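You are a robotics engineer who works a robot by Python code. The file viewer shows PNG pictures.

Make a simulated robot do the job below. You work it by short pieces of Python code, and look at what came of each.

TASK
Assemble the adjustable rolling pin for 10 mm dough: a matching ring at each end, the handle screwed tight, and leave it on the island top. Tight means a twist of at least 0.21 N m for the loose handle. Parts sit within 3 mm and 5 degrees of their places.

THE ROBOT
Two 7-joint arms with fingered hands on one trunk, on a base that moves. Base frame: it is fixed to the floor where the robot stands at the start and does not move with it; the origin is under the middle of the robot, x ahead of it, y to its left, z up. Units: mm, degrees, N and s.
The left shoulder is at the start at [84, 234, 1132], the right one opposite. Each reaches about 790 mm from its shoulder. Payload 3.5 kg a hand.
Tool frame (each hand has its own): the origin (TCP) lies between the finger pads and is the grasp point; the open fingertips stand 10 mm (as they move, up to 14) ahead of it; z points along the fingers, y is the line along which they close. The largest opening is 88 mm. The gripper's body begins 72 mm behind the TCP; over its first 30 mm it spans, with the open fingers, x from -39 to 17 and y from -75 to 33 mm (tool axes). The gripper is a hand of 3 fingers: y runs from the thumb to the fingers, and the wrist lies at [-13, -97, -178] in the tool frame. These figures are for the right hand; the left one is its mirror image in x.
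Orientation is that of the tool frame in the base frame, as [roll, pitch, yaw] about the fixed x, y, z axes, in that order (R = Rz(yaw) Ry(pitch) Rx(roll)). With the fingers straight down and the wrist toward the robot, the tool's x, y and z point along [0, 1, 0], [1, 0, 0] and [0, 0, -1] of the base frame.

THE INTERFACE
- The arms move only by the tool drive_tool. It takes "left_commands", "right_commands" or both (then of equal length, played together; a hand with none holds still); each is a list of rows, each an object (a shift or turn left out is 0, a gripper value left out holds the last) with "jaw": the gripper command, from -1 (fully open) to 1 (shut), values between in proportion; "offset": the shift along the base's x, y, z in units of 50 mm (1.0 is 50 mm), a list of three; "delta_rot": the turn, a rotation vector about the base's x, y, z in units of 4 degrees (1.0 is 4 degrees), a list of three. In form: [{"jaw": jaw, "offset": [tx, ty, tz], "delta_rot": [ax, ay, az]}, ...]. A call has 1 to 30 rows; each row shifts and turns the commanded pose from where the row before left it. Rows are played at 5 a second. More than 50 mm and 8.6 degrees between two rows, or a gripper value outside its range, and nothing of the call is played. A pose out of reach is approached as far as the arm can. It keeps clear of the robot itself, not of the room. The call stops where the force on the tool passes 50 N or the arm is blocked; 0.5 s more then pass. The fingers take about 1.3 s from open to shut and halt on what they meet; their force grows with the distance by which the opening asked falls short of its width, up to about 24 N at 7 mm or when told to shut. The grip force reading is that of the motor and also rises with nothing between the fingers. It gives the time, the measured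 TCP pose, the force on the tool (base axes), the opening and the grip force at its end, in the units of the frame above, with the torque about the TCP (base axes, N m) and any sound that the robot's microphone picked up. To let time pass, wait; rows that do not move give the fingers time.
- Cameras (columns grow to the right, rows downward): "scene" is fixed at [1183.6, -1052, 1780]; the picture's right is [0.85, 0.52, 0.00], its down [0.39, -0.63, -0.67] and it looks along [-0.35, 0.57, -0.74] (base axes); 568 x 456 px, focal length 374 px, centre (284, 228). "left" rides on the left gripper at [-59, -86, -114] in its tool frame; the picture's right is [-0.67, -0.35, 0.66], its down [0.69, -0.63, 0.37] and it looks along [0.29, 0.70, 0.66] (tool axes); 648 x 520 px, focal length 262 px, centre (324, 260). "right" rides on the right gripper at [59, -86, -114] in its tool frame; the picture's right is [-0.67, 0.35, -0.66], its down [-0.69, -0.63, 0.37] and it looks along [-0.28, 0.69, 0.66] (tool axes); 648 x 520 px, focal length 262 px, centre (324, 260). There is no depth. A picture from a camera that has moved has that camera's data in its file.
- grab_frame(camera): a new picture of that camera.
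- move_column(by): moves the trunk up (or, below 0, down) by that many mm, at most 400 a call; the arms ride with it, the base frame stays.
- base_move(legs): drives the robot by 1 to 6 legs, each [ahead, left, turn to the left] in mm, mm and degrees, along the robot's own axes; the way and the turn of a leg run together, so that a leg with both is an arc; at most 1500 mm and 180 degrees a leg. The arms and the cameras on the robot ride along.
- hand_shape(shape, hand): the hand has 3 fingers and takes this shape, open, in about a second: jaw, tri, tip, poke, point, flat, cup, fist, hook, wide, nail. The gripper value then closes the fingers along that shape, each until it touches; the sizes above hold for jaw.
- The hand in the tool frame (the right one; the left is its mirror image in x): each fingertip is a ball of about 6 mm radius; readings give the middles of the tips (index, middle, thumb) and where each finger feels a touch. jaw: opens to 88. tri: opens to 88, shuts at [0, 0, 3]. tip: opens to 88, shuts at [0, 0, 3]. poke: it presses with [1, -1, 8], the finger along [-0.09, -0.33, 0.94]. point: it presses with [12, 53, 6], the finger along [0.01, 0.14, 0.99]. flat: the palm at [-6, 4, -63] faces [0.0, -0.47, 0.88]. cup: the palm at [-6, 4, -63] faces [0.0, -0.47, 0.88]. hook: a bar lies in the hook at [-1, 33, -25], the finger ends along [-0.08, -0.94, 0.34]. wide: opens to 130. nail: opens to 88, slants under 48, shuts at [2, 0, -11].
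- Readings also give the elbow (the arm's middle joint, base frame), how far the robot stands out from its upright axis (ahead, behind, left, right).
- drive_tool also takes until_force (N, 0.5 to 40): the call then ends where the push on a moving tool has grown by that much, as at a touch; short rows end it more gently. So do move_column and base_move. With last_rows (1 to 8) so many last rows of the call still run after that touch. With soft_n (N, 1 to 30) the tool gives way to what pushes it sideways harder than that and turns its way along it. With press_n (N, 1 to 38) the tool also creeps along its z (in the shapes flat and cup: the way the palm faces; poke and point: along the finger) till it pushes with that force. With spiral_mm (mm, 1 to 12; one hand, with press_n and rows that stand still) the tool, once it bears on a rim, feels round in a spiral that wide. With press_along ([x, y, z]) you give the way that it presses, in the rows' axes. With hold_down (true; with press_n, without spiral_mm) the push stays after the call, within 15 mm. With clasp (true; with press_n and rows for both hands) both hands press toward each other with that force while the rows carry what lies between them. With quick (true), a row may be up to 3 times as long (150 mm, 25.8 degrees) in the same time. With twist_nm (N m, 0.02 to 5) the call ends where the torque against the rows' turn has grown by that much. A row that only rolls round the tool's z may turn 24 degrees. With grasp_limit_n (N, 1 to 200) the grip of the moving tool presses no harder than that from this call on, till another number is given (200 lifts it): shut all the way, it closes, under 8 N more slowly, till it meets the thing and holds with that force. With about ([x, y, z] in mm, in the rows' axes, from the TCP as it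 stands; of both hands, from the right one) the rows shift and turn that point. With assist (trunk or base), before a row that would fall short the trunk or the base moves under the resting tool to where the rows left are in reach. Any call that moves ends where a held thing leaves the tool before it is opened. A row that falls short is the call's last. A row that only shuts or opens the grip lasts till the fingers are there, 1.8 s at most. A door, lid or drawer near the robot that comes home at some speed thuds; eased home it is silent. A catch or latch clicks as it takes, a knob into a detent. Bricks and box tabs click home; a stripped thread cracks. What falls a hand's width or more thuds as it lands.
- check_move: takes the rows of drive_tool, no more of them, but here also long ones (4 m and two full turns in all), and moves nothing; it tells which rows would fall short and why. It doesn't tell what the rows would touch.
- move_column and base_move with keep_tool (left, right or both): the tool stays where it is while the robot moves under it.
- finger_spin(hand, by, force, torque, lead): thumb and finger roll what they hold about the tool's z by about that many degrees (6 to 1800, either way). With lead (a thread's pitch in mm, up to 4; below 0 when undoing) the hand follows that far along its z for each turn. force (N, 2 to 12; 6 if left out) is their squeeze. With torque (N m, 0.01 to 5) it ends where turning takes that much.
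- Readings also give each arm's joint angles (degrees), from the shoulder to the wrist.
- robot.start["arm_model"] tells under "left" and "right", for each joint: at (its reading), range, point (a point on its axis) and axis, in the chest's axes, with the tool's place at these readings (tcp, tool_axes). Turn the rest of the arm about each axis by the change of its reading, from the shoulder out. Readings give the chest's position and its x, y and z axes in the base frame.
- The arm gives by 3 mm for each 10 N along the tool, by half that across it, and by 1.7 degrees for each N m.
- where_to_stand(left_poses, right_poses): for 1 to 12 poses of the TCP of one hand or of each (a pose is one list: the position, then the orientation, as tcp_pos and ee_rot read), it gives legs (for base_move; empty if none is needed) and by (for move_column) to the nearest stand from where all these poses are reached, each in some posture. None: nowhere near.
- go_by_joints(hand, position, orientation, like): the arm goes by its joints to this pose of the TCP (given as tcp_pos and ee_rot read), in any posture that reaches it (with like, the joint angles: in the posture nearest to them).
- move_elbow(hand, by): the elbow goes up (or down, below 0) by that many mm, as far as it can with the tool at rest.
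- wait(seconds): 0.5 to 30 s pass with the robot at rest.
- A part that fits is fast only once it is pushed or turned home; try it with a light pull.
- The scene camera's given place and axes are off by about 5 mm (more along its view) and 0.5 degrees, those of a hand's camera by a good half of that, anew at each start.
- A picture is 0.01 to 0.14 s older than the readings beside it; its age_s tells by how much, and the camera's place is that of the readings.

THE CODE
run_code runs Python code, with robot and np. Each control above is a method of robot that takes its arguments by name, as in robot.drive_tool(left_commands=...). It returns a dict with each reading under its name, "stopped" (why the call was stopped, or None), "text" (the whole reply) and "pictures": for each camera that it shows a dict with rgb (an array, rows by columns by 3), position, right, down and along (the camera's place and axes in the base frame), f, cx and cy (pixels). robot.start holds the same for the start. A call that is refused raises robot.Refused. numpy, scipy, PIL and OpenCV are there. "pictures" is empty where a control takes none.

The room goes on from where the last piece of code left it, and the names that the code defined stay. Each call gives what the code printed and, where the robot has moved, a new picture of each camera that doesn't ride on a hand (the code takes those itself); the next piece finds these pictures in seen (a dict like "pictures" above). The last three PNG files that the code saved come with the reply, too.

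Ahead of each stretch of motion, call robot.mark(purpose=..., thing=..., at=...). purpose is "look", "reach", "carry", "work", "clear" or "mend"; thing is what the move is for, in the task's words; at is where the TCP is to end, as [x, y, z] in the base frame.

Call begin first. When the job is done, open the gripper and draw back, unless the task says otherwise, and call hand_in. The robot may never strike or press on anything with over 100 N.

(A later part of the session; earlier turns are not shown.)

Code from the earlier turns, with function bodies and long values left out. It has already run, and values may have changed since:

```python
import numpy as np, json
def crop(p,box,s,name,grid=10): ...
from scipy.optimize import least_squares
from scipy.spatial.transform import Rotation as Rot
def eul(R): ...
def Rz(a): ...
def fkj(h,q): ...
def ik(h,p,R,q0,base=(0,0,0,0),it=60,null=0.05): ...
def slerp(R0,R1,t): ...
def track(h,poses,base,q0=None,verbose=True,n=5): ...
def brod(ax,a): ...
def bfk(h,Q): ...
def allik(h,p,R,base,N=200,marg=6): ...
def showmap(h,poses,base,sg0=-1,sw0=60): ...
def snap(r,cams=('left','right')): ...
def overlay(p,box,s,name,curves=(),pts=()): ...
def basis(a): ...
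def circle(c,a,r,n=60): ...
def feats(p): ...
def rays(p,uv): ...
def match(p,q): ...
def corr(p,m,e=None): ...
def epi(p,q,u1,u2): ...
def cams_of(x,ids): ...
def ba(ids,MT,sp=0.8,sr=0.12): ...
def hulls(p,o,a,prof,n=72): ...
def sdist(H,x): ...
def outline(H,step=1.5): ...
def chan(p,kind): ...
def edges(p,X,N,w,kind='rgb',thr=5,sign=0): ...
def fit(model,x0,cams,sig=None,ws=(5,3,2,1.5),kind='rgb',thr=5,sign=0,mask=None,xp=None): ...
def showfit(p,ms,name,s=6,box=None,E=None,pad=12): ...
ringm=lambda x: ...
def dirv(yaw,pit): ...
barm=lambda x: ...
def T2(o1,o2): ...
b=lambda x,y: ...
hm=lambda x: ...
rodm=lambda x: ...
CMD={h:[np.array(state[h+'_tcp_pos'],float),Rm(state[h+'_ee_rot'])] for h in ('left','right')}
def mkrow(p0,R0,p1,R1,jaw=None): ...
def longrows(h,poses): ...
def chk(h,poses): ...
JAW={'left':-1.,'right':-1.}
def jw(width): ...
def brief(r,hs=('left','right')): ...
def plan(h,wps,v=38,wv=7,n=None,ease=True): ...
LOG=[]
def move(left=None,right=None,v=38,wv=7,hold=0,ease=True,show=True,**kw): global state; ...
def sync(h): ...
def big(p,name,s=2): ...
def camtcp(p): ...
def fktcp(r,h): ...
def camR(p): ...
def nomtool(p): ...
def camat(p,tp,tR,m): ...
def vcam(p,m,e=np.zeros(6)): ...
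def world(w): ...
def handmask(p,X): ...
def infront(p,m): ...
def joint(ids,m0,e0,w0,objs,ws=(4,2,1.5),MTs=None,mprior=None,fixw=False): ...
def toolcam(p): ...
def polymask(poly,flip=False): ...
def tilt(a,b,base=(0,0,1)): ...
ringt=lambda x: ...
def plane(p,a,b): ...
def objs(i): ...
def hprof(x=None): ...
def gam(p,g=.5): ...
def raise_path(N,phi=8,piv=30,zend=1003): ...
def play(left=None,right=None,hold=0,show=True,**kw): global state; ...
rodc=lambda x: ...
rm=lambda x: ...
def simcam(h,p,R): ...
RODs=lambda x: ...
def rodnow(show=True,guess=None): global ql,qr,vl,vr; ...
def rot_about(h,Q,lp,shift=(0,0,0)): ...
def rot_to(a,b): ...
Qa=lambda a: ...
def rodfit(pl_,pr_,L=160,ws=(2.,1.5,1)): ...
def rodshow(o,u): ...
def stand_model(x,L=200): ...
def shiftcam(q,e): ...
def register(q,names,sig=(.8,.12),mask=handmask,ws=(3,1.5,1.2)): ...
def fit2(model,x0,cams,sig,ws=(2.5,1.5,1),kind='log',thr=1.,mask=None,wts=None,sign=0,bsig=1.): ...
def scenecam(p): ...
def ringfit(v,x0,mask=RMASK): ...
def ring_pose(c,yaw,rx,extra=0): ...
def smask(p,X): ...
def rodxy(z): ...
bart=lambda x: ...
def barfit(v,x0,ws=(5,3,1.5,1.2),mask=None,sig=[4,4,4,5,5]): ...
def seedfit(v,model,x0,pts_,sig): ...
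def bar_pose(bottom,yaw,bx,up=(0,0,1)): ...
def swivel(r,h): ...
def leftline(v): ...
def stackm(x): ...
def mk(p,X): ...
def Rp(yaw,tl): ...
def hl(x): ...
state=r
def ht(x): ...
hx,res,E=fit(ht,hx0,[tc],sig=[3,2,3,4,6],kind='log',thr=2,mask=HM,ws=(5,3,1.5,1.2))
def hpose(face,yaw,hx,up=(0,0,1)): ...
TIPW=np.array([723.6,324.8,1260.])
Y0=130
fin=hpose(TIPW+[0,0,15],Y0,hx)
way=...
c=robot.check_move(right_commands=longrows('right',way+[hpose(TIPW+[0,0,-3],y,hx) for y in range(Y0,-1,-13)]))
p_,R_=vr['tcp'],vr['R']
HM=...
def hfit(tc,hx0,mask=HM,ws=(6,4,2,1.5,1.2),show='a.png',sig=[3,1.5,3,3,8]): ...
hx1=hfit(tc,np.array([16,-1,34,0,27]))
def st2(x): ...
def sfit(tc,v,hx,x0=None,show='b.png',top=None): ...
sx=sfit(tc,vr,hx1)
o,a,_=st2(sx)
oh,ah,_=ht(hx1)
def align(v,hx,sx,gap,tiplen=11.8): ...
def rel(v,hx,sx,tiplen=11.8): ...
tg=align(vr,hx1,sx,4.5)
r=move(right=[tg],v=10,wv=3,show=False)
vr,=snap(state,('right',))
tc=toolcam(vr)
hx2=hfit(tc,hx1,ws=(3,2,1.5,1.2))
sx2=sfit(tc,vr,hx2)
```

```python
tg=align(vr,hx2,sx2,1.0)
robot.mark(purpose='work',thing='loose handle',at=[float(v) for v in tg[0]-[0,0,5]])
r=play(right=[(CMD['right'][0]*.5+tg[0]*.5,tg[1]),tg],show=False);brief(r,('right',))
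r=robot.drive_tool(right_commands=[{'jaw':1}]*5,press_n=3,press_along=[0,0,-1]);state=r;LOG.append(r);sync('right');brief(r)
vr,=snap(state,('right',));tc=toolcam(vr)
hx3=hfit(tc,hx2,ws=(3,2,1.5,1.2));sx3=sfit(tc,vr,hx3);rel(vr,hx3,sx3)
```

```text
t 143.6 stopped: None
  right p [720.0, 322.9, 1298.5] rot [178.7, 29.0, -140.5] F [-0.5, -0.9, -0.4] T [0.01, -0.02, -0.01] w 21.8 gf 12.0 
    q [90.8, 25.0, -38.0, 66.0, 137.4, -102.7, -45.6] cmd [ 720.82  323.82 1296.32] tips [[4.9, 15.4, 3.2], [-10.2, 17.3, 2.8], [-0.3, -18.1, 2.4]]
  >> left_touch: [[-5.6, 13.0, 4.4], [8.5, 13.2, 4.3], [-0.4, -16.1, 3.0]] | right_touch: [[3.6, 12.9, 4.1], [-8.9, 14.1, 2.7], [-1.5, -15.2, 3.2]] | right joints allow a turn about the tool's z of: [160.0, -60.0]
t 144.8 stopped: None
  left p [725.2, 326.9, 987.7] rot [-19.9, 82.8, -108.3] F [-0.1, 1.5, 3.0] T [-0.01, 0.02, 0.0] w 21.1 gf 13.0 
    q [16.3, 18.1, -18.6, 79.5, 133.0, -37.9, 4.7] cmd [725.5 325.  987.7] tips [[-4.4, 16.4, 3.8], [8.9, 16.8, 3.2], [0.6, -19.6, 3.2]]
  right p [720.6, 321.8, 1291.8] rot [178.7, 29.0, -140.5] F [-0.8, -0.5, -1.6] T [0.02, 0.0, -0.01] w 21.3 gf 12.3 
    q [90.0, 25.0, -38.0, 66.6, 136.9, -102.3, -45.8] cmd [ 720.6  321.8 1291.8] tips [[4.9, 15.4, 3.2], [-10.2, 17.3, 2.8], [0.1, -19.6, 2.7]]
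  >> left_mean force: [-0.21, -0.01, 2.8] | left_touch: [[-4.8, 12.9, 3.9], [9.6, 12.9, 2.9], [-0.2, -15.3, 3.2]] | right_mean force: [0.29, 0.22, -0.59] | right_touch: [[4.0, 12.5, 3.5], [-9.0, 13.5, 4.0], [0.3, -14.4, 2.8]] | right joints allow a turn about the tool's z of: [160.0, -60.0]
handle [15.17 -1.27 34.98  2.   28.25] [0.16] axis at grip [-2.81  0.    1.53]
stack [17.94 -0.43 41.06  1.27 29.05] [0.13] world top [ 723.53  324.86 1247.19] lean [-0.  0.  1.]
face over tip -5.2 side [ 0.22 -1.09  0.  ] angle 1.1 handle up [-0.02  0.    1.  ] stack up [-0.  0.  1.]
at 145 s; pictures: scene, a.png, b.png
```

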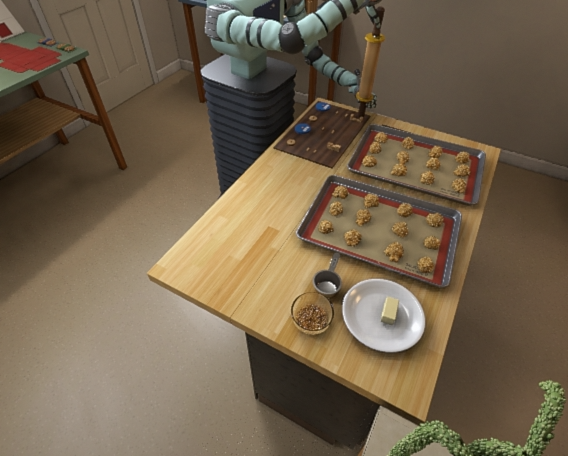

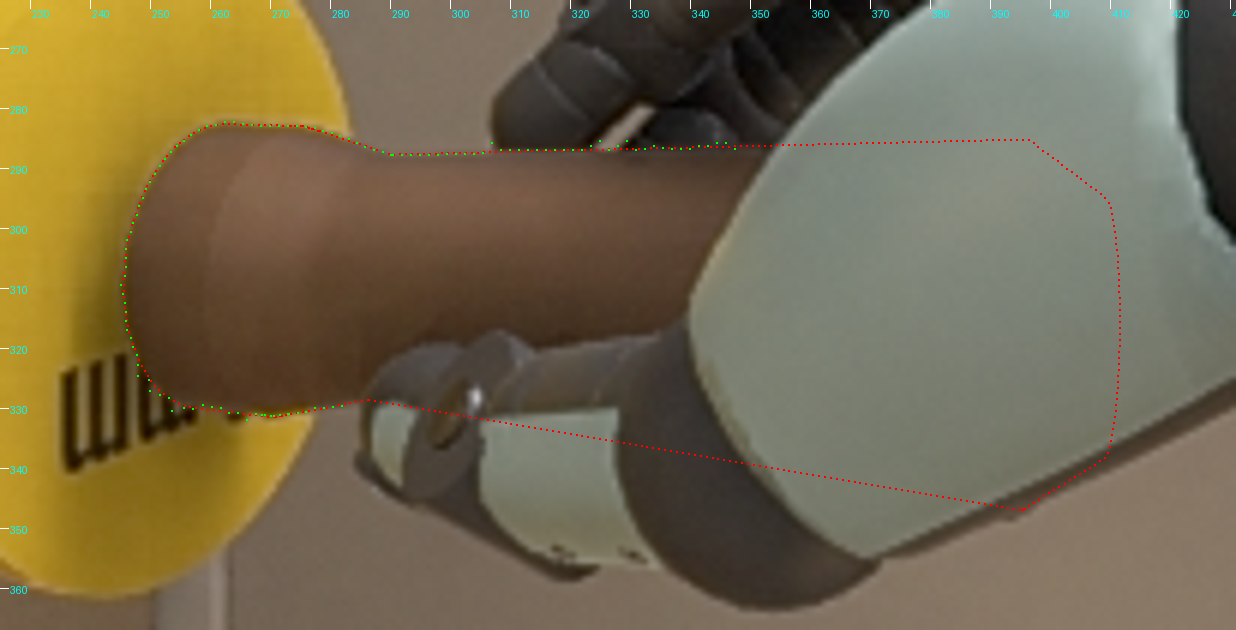

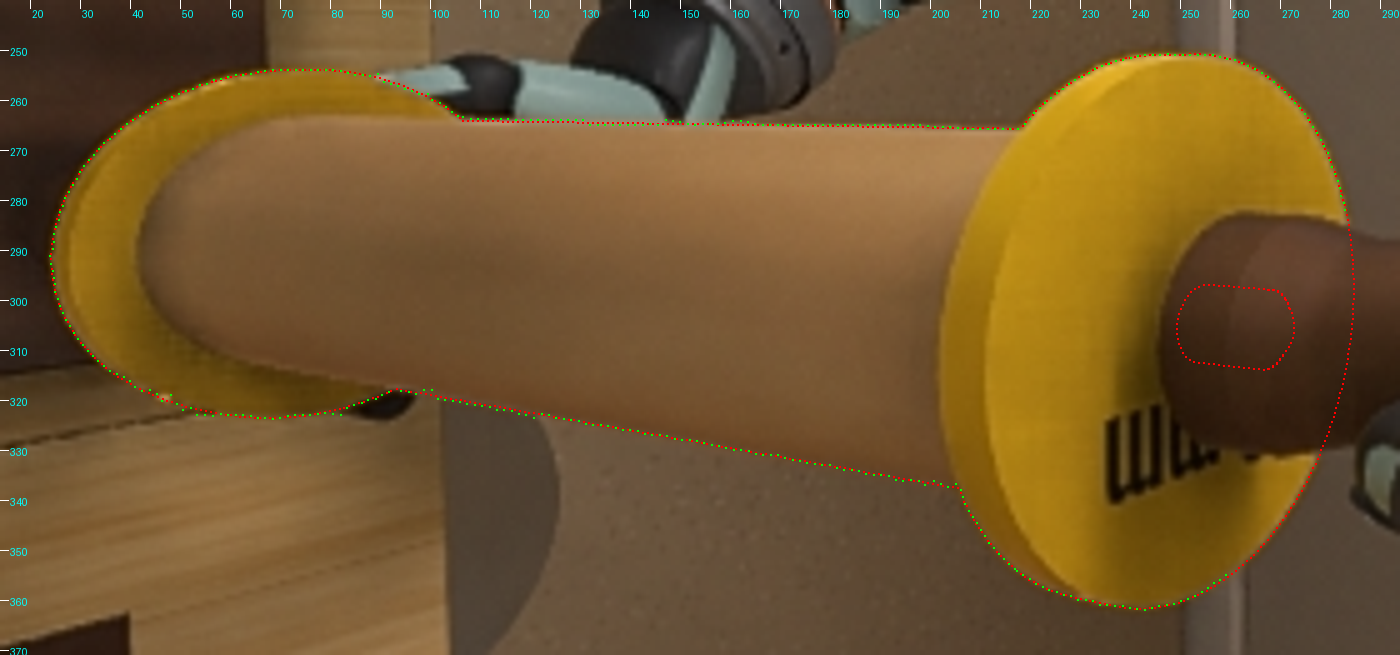

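```python
oh,ah,_=ht(hx3);lp=oh+ah*30
p,R=CMD['right'];cen=p+R@lp;print(cen)
def turn(deg,n,dz=0):
    p,R=CMD['right'];c=p+R@lp
    wgt=np.minimum(1,np.minimum(np.arange(n)+.8,n-np.arange(n)-.2)/1.6);u=np.cumsum(wgt)/wgt.sum()
    return [(c+[0,0,dz*k]-Rz(deg*k)@R@lp,Rz(deg*k)@R) for k in u]
ps=turn(-120,16)
print(max(np.linalg.norm(x['delta_rot']) for x in longrows('right',ps)))
c=robot.check_move(right_commands=longrows('right',ps));print(c['text'])
if c['text'].startswith('every'):
    robot.mark(purpose='work',thing='loose handle',at=[float(v) for v in ps[-1][0]])
    r=play(right=ps,press_n=3,press_along=[0,0,-1],twist_nm=0.25,show=False);brief(r)
    vl,vr,vs=snap(state,('left','right','scene'));tc=toolcam(vr);big(vr,'r.png')
    hx4=hfit(tc,hx3,ws=(4,2,1.5,1.2));sx4=sfit(tc,vr,hx4);rel(vr,hx4,sx4)
```

```text
[ 723.19  323.85 1283.82]
2.000000000000006
every row is in reach
right fingertips at the last pose, as now bent (base frame): [[738.0, 333.0, 1288.0], [741.0, 320.0, 1295.0], [704.0, 323.0, 1289.0]]
t 148.4 stopped: None
  left p [724.8, 327.0, 987.8] rot [-20.2, 82.6, -108.6] F [-0.5, -1.3, 1.8] T [-0.02, 0.0, -0.04] w 20.7 gf 13.2 
    q [16.4, 18.1, -18.6, 79.3, 133.0, -38.0, 4.7] cmd [725.5 325.  987.7] tips [[-4.5, 15.2, 4.1], [8.0, 17.7, 3.0], [0.6, -19.6, 3.2]]
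  right p [722.3, 328.0, 1292.0] rot [178.5, 28.8, 99.0] F [0.3, -0.5, 1.1] T [-0.05, -0.02, 0.02] w 21.3 gf 11.3 
    q [121.4, 15.6, -81.4, 67.2, 113.3, -118.7, 93.8] cmd [ 722.3  328.  1292. ] tips [[4.9, 15.4, 3.2], [-10.2, 17.3, 2.8], [-0.2, -17.8, 2.7]]
  >> left_touch: [[-4.0, 13.2, 3.8], [7.8, 13.2, 3.4], [-0.6, -15.5, 3.7]] | right_touch: [[4.3, 13.1, 4.0], [-9.1, 14.4, 3.4], [-0.1, -15.3, 4.1]] | right joints allow a turn about the tool's z of: [20.0, -80.0]
handle [14.37 -0.96 34.96  0.48 26.75] [0.14] axis at grip [-2.74 -0.66  1.03]
stack [17.35 -2.3  39.66  0.71 28.91] [0.34] world top [ 721.67  323.93 1248.85] lean [-0.01 -0.    1.  ]
face over tip -6.2 side [ 1.32 -0.12  0.01] angle 2.2 handle up [-0.02  0.03  1.  ] stack up [-0.01 -0.    1.  ]
at 148 s; pictures: scene, r.png, a.png, b.png
```

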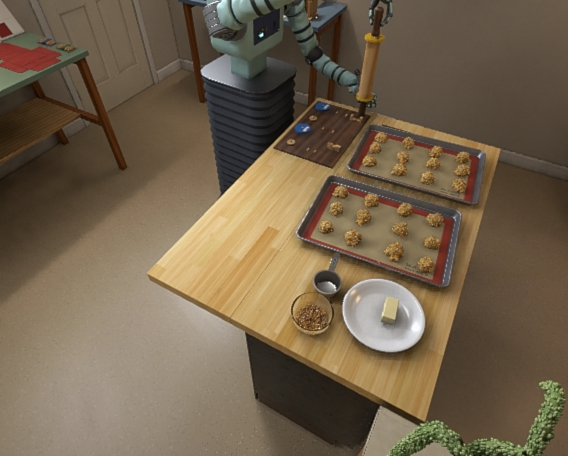

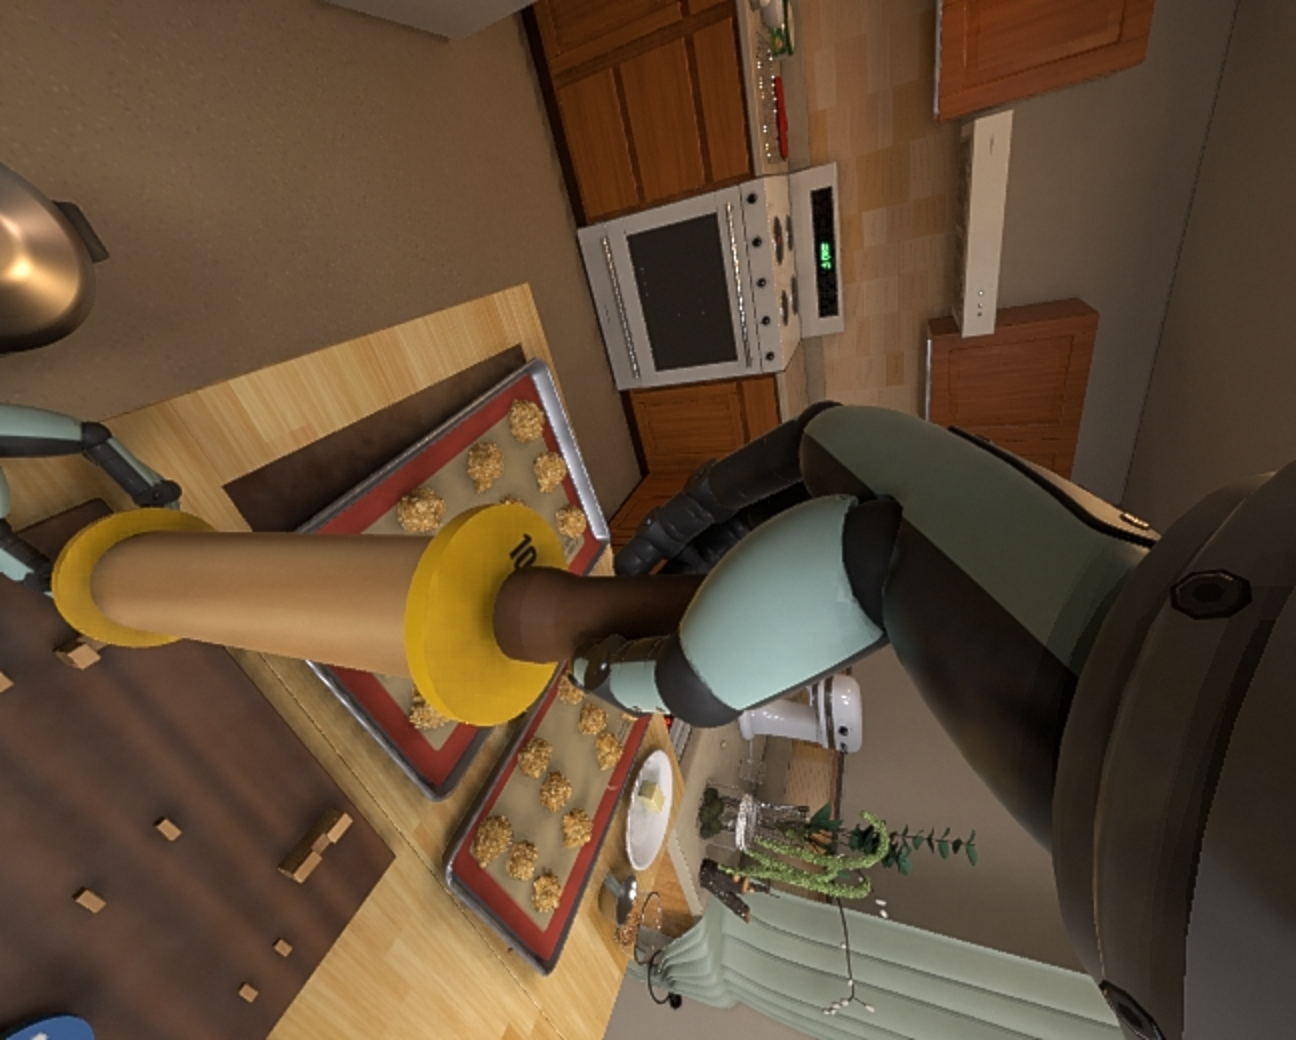

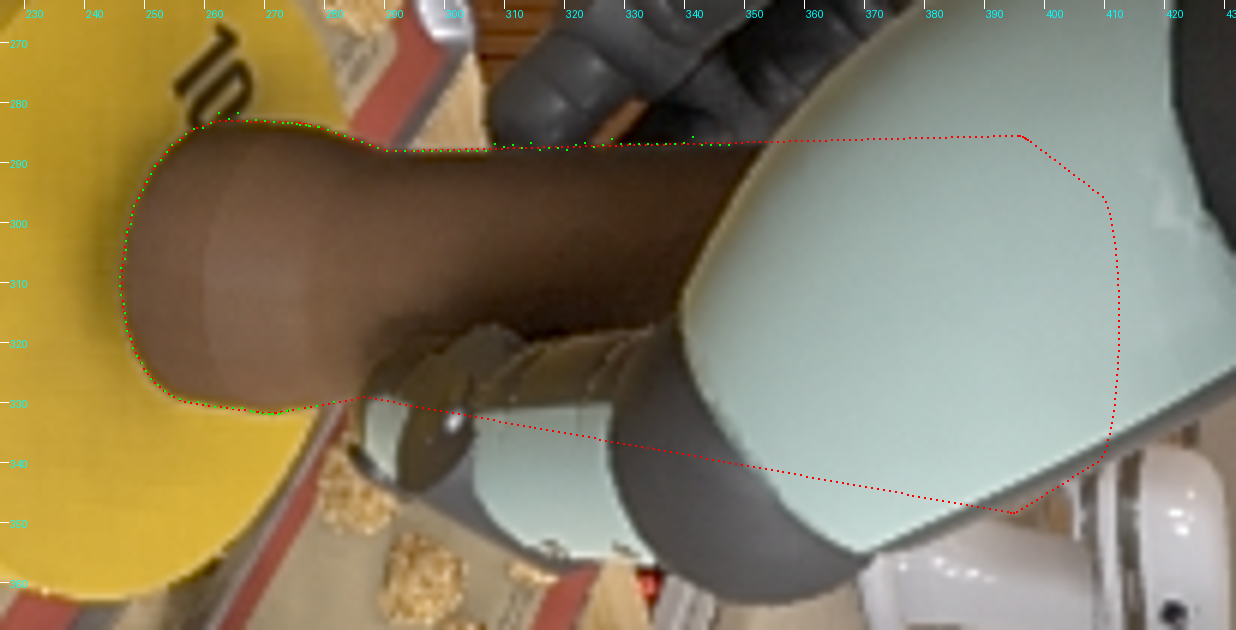

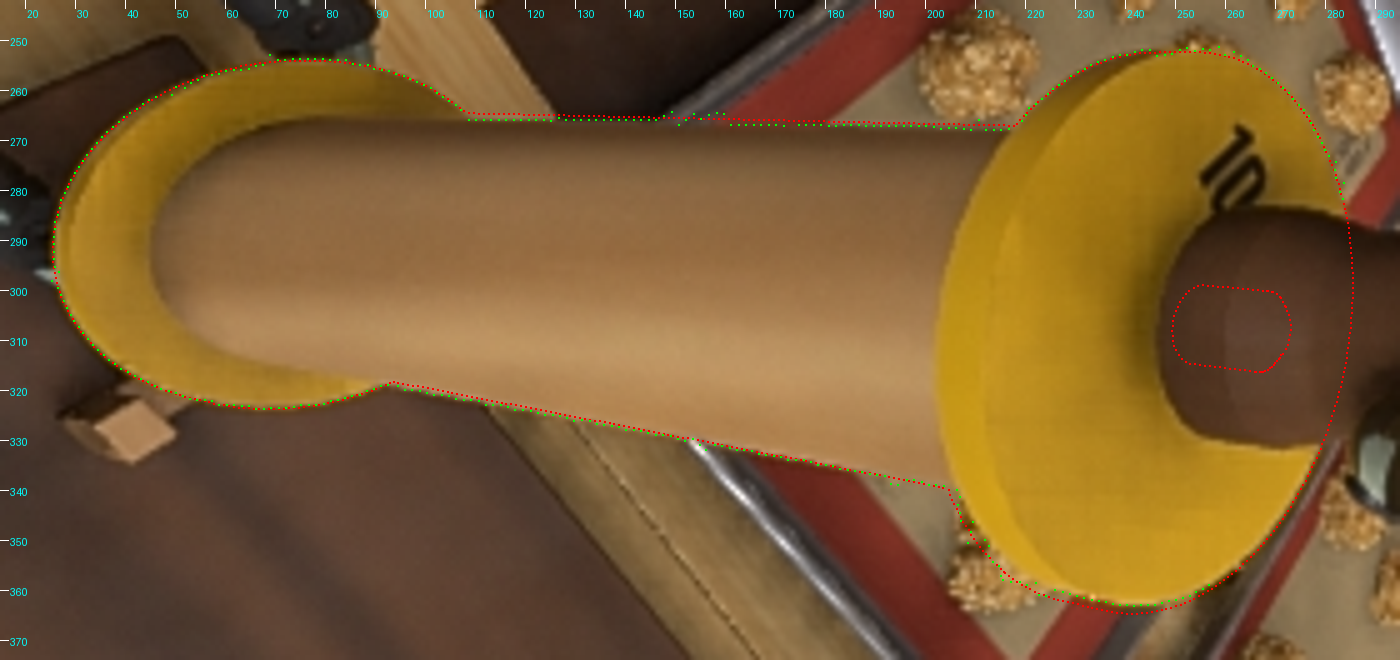

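```python
oh,ah,_=ht(hx4);face=vr['tcp']+vr['R']@oh;print('face',face)
AX=np.array([722.5,324.3]);ZBUTT=face[2]+89.7
YS=45
hov=(np.r_[AX,ZBUTT+14],Rp(YS,0))
c=robot.check_move(right_commands=longrows('right',[(np.r_[AX,1325],Rp(25,-14)),hov,(np.r_[AX,ZBUTT-7],Rp(YS,0)),(np.r_[AX,ZBUTT-12],Rp(YS-45,0)),(np.r_[AX,ZBUTT-12],Rp(YS-75,0))]));print(c['text'])
```

```text
face [ 722.92  323.79 1254.43]
every row is in reach
right fingertips at the last pose, as now bent (base frame): [[739.0, 320.0, 1327.0], [733.0, 306.0, 1327.0], [707.0, 333.0, 1327.0]]
at 148 s; pictures: scene
```

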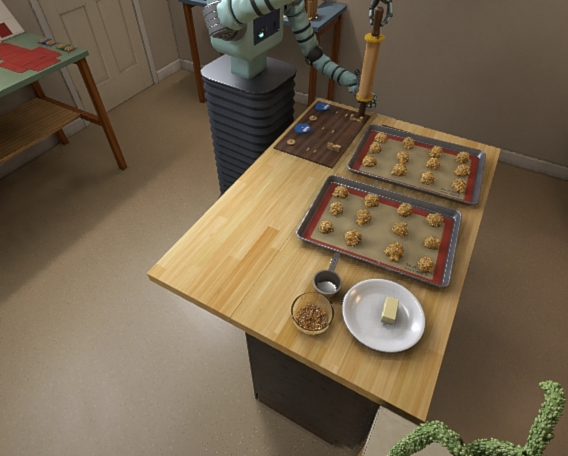

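```python
robot.mark(purpose='reach',thing='loose handle',at=[float(AX[0]),float(AX[1]),float(ZBUTT-7)])
r=robot.drive_tool(right_commands=[{'jaw':jw(48)}]);state=r;LOG.append(r);JAW['right']=jw(48);sync('right')
r=move(right=[(np.r_[AX,1325],Rp(25,-14),jw(56)),hov+(jw(60),)],v=24,wv=7,show=False);brief(r)
r=robot.hand_shape(shape='tip',hand='right');state=r;LOG.append(r);JAW['right']=-1;brief(r,('right',))
vl,vr,vs=snap(state,('left','right','scene'));tc=toolcam(vr);big(vr,'r.png');crop(vs,(330,0,410,130),8,'s.png')
```

```text
t 151.8 stopped: None
  left p [725.2, 326.6, 988.4] rot [-19.5, 82.7, -107.9] F [0.7, 0.4, 3.5] T [-0.01, -0.05, 0.01] w 20.5 gf 13.4 
    q [16.3, 18.1, -18.5, 79.4, 133.0, -38.0, 4.6] cmd [725.5 325.  987.7] tips [[-4.5, 15.2, 4.1], [9.1, 16.7, 3.0], [-0.2, -18.6, 2.8]]
  right p [722.0, 321.7, 1357.3] rot [179.9, 0.1, 134.8] F [-0.3, 0.5, 0.6] T [0.01, -0.02, 0.01] w 59.6 gf 0.1 
    q [108.0, 29.6, -53.6, 69.5, 117.2, -98.8, 51.4] cmd [ 722.5   324.3  1358.13] tips [[4.6, 35.3, 3.0], [-10.0, 35.5, 3.6], [0.6, -35.7, 3.0]]
  >> left_touch: [[-4.1, 13.2, 3.6], [9.5, 13.5, 2.9], [-0.5, -16.2, 2.8]] | right joints allow a turn about the tool's z of: [80.0, -60.0]
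t 152.7 stopped: None
  right p [721.9, 321.9, 1357.2] rot [179.9, 0.2, 134.7] F [0.0, -0.8, -0.4] T [-0.01, 0.01, 0.01] w 81.1 gf 0.2 
    q [108.0, 29.6, -53.6, 69.5, 117.2, -98.8, 51.6] cmd [ 722.5   324.3  1358.13] tips [[-0.1, 48.2, 1.7], [-8.4, -3.0, -35.9], [-0.4, -49.7, 0.8]]
  >> left_touch: [[-3.7, 12.0, 4.1], [9.4, 13.7, 3.4], [-0.3, -16.1, 3.4]]
at 154 s; pictures: scene, r.png, s.png
```

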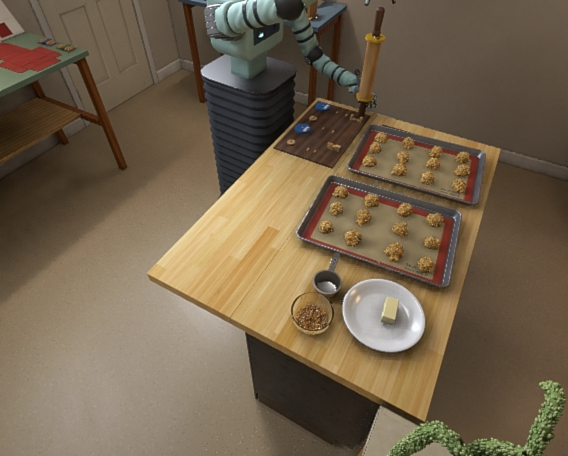

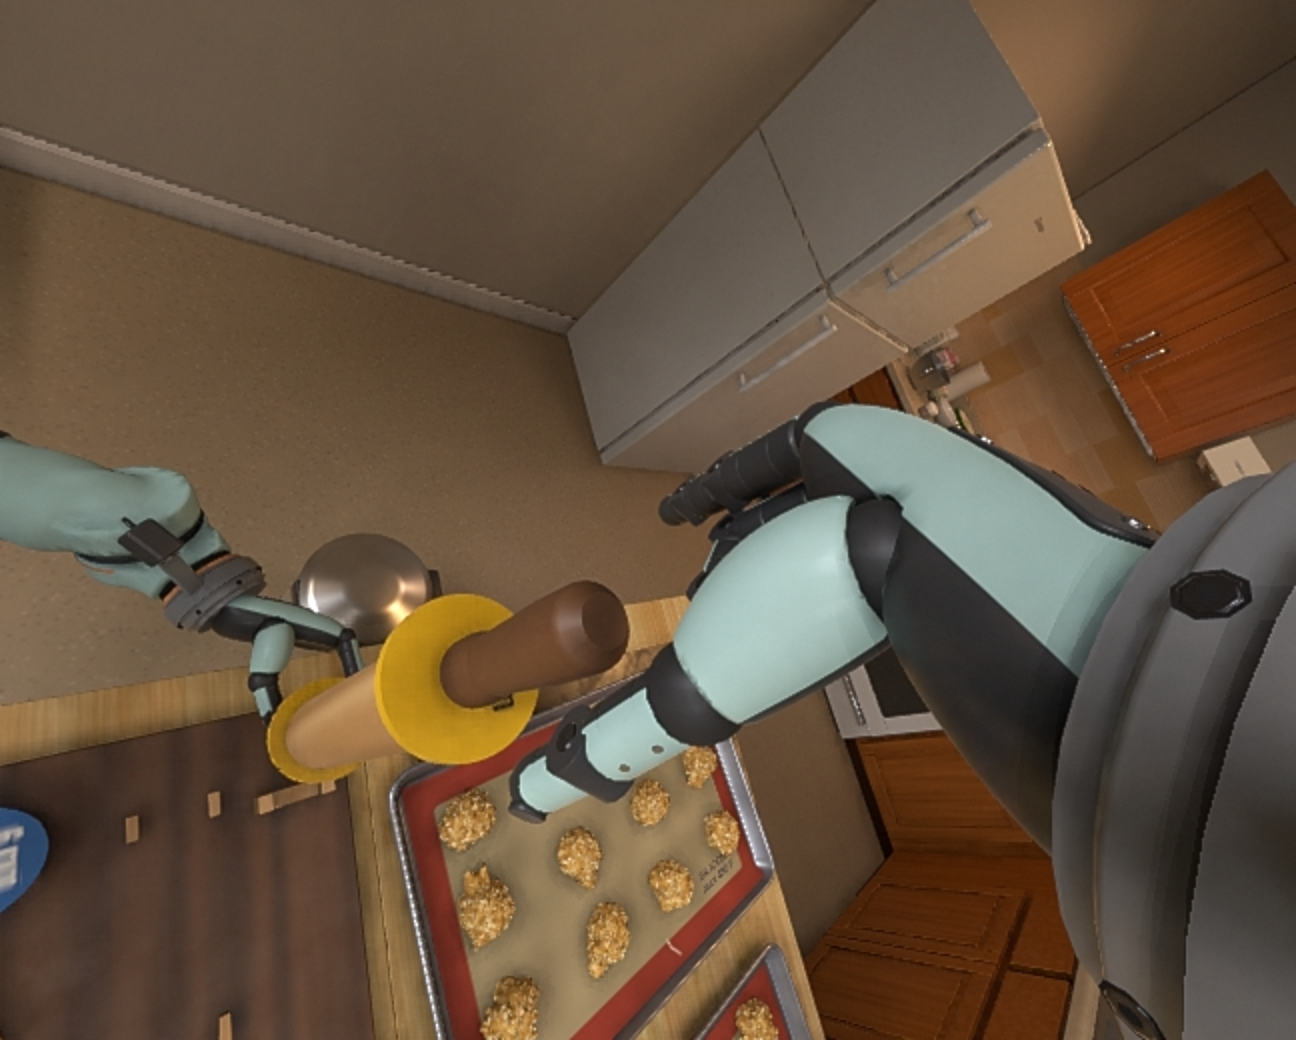

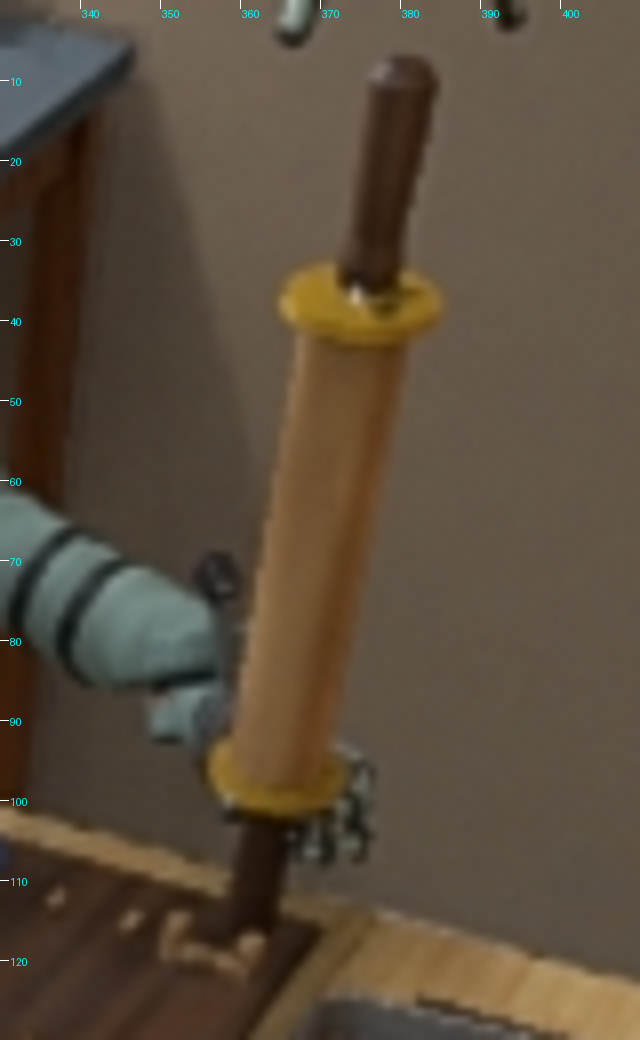

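```python
def full(x):
    g=x[5]
    return (x[:3],Rot.from_rotvec(np.radians([x[3],x[4],0])).apply([0,0,1]),[(-g-s,r) for s,r in hprof()][::-1]+[(-g,5),(0,5),(0,35),(7,35),(7,25),(227,25),(227,35),(234,35)])
def honly(x):
    o,a,_=full(x);return (o-a*x[5],-a,hprof())
def ffit(v,x0=None,gap=5.6,mask=None,show='a.png'):
    tc=toolcam(v);mask=mask or handmask
    if x0 is None:
        o=v['R'].T@(np.r_[AX,1248.5]-v['tcp']);a=v['R'].T@np.array([0,0,-1.]);x0=np.r_[o,np.degrees(-a[1]),np.degrees(np.arctan2(a[0],a[2])),gap]
    x=np.array(x0,float);xp=x.copy();sig=np.array([5,5,5,2,2,4.])
    for w in (5,3,2,1.5,1.2):
        Hh=hulls(tc,*honly(x));X,N=outline(Hh);k=mask(tc,X);E1=edges(tc,X[k],N[k],w,'log',2,0)
        Hs=hulls(tc,*st2(x));X,N=outline(Hs);k=mask(tc,X)&(sdist(Hh,X)>2);E2=edges(tc,X[k],N[k],w,'rgb',3,0)
        def f(x):
            e=np.r_[sdist(hulls(tc,*honly(x)),E1),sdist(hulls(tc,*st2(x)),E2)]/(.2*w)
            return np.r_[np.sign(e)*np.sqrt(np.log1p(e**2))*.5,(x-xp)/sig]
        x=least_squares(f,x,max_nfev=20).x
    o,a,_=st2(x);butt=o-a*(x[5]+89.7)
    print('full',x,'gap %.2f'%x[5],'butt in tool',butt,'world',v['tcp']+v['R']@butt,'up',np.round(v['R']@-a,3).tolist(),'res',np.median(np.abs(sdist(hulls(tc,*honly(x)),E1))).round(2),np.median(np.abs(sdist(hulls(tc,*st2(x)),E2))).round(2))
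    if show: showfit(tc,[honly(x),st2(x)],show,E=np.vstack([E1,E2]),s=7,pad=12)
    return x
fx=ffit(vr)
hh,res,E=fit(ht,np.r_[honly(fx)[0],fx[3:5]],[tc],sig=[3,3,3,3,3],kind='log',thr=2,ws=(3,1.5,1.2));print(hh,res,ht(hh)[0]+ht(hh)[1]*89.7)
```

```text
full [ -1.29   2.84 110.22   0.05   0.35   5.97] gap 5.97 butt in tool [-1.86  2.93 14.55] world [ 725.34  322.62 1342.66] up [0.001, -0.002, 1.0] res 0.32 0.15
[ -1.38   2.82 103.92  -0.68  -0.17] [0.33] [-1.11  1.76 14.23]
at 154 s; pictures: a.png
```

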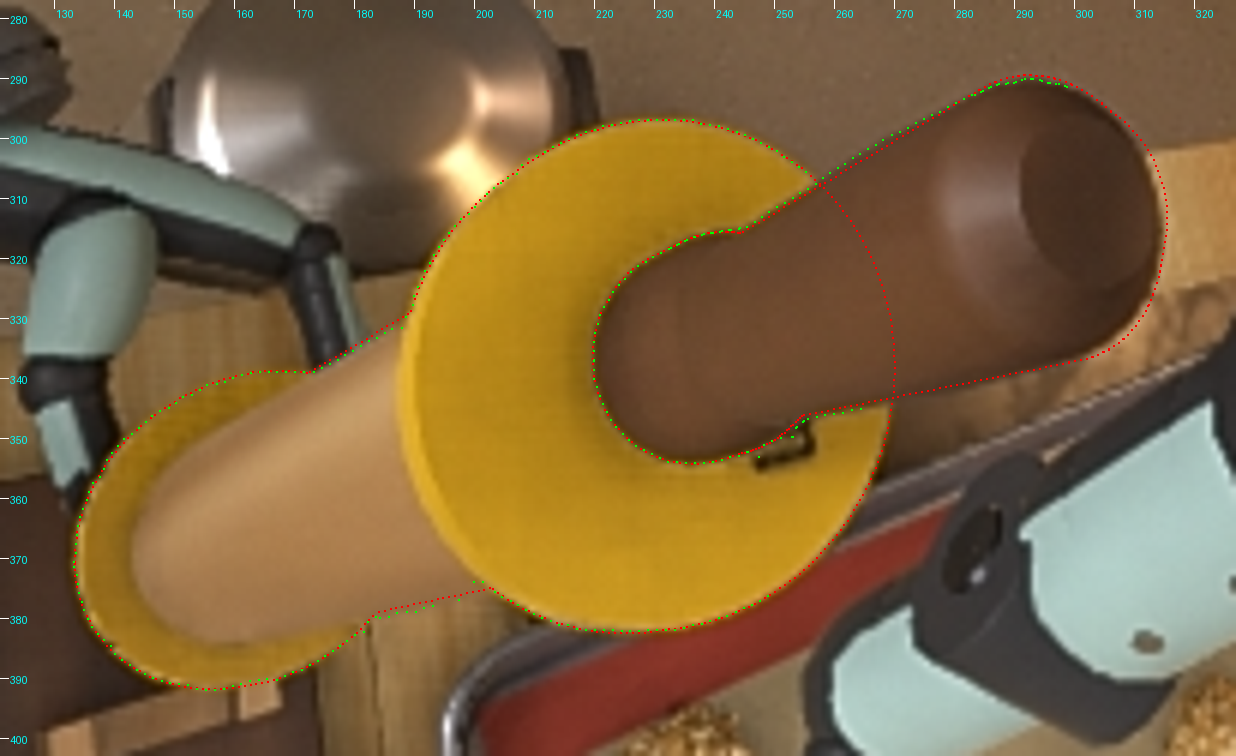

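```python
p,R=CMD['right'];tg=p+R@np.array([-1.6,2.5,23.5])
r=move(right=[(tg,R,jw(44))],v=14,show=False,grasp_limit_n=200);brief(r,('right',))
vr,=snap(state,('right',));fx=ffit(vr,np.r_[fx[:3]-[-1.6,2.5,23.5],fx[3:]]);big(vr,'r.png')
```

```text
t 157.7 stopped: None
  right p [725.5, 325.5, 1334.2] rot [179.9, 0.1, 134.5] F [-0.8, -0.2, -0.1] T [0.01, 0.05, -0.01] w 39.1 gf 0.1 
    q [105.3, 29.7, -54.2, 72.3, 114.5, -96.5, 51.9] cmd [ 725.4   324.94 1334.63] tips [[1.5, 24.2, 3.1], [-8.7, -2.0, -40.9], [0.4, -25.6, 1.7]]
  >> left_touch: [[-3.2, 13.2, 4.4], [9.0, 13.1, 3.4], [0.1, -16.7, 2.2]] | right joints allow a turn about the tool's z of: [90.0, -60.0]
full [-0.19 -0.48 86.82 -0.06  0.17  6.31] gap 6.31 butt in tool [-0.48 -0.57 -9.19] world [ 725.4   324.76 1343.39] up [-0.001, -0.003, 1.0] res 0.21 0.14
at 158 s; pictures: scene, a.png, r.png
```

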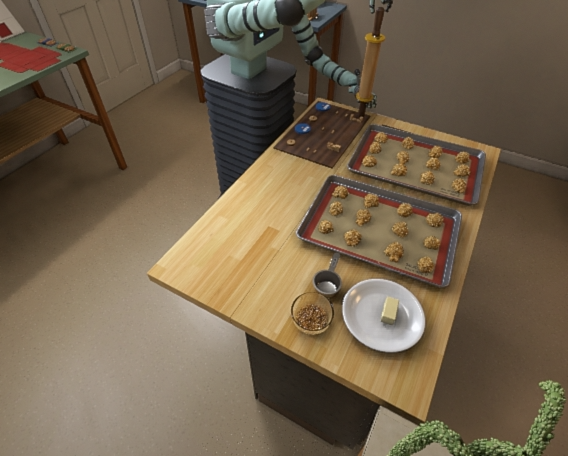

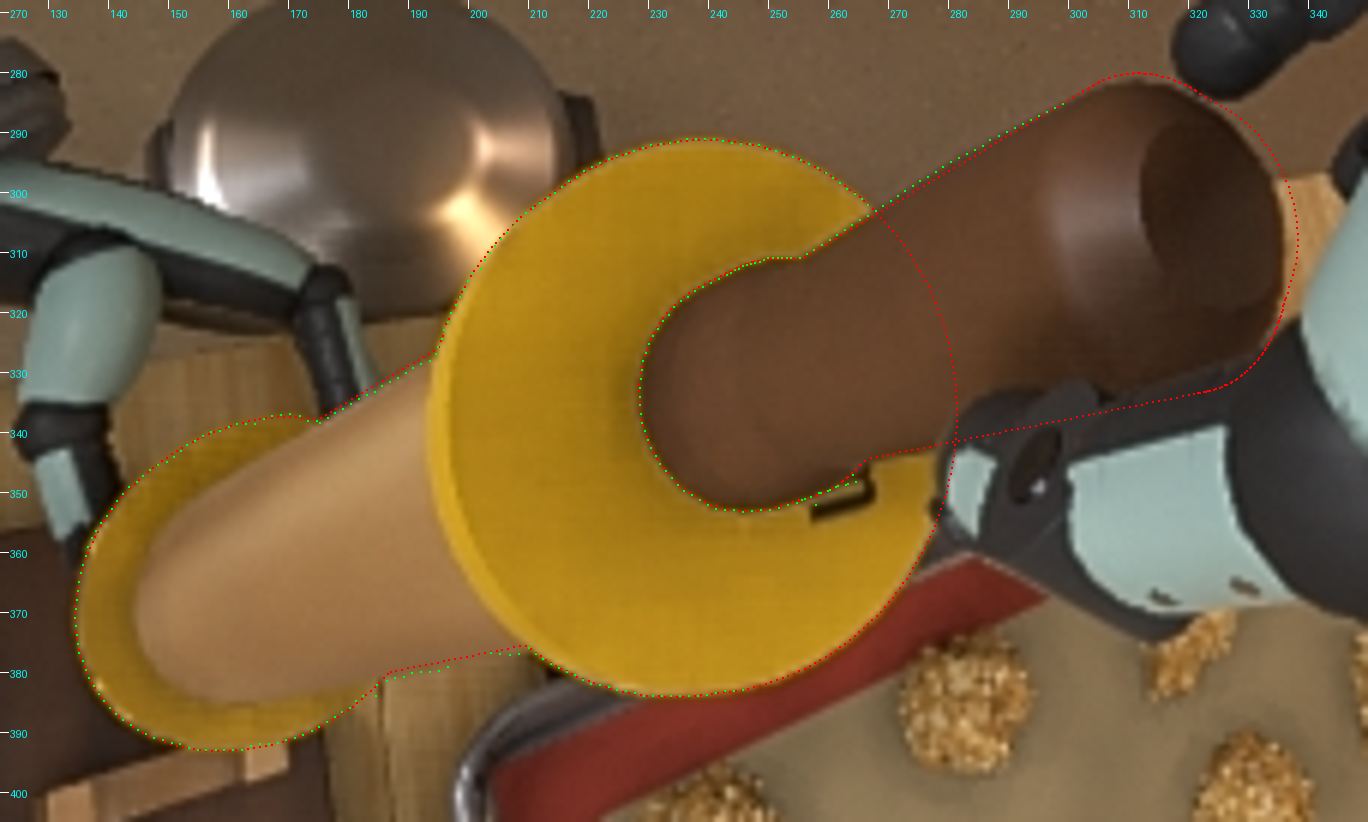

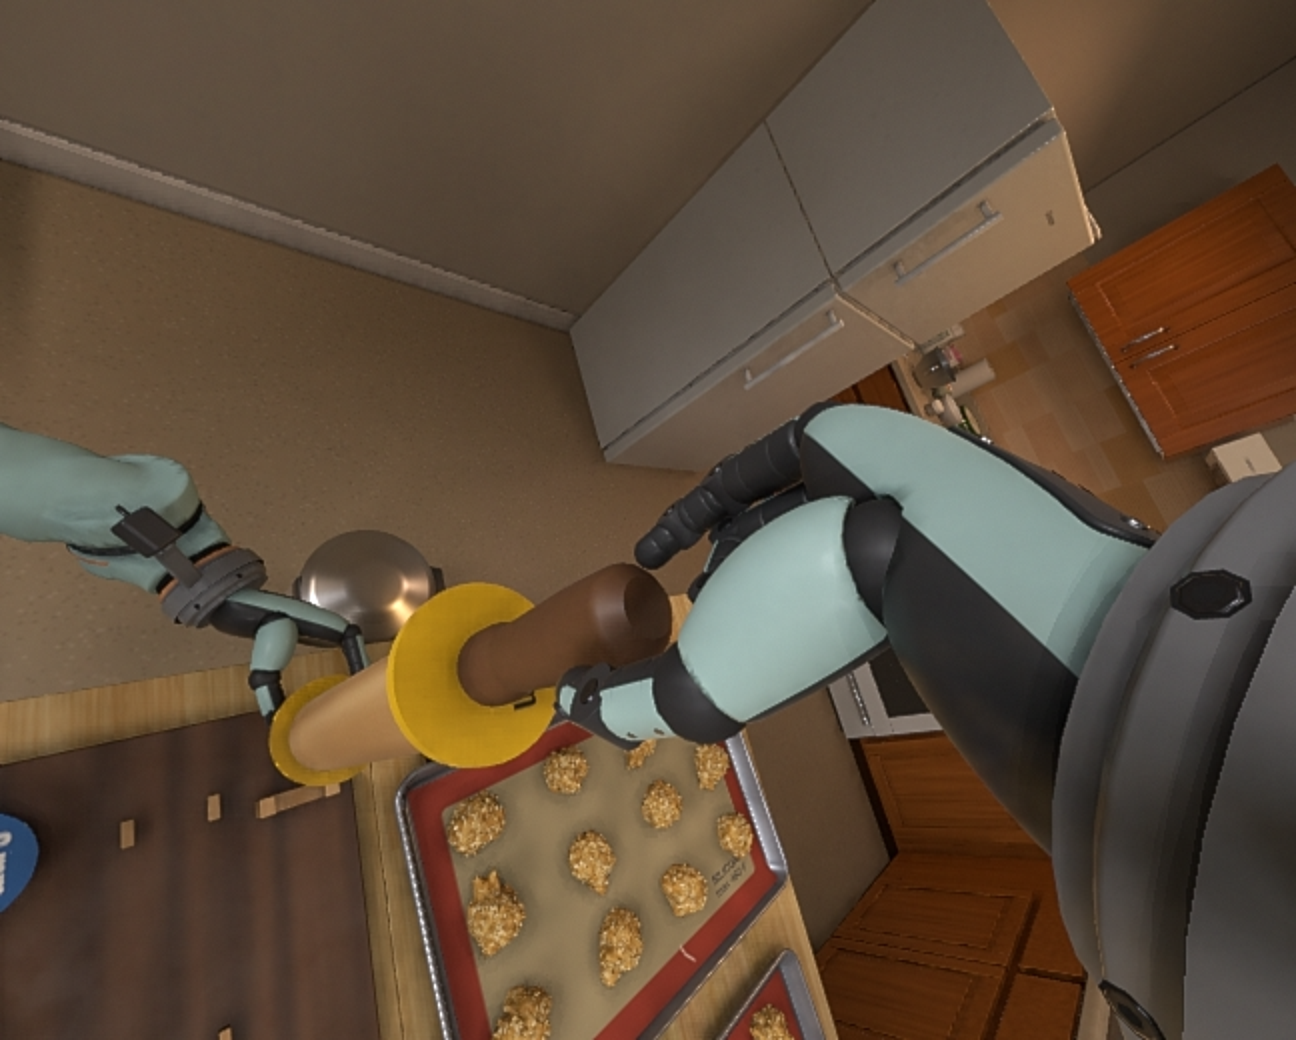

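```python
robot.mark(purpose='work',thing='loose handle',at=[725.4,325,1329])
V0=vr;F0=fx.copy()
r=robot.finger_spin(hand='right',by=360,force=5,torque=0.1,lead=1.5);state=r;LOG.append(r);sync('right');brief(r)
vl,vr,vs=snap(state,('left','right','scene'));fx=ffit(vr,fx);crop(vs,(330,0,410,130),8,'s.png')
```

```text
t 182.4 stopped: None
  left p [725.1, 326.5, 988.4] rot [-20.5, 82.7, -109.0] F [-0.5, 0.0, 2.6] T [0.02, -0.04, -0.03] w 20.6 gf 13.1 
    q [16.3, 18.1, -18.6, 79.5, 133.0, -38.0, 4.7] cmd [725.5 325.  987.7] tips [[-4.1, 15.6, 3.5], [8.8, 18.2, 3.0], [-0.2, -18.6, 2.8]]
  right p [724.1, 324.5, 1332.5] rot [179.9, 0.2, 134.5] F [-1.0, 0.2, 0.2] T [0.0, 0.02, 0.04] w 28.4 gf 0.0 
    q [105.2, 29.8, -54.3, 72.6, 114.3, -96.4, 52.0] cmd [ 724.1  324.5 1332.5] tips [[7.4, 21.7, 4.1], [-7.2, -2.1, -40.7], [-6.9, -22.4, 2.4]]
  >> left_mean force: [0.11, -0.09, 3.17] | left_touch: [[-3.7, 13.4, 4.3], [9.0, 13.7, 3.5], [-0.9, -16.1, 3.0]] | right_mean force: [-0.05, 0.05, -0.08] | fingers rolled: 361.0 | strokes: 11
full [-0.26 -0.41 85.4  -0.05  0.2   4.2 ] gap 4.20 butt in tool [-0.58 -0.49 -8.5 ] world [ 724.12  323.75 1341.  ] up [-0.002, -0.002, 1.0] res 0.21 0.13
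at 182 s; pictures: scene, a.png, s.png
```

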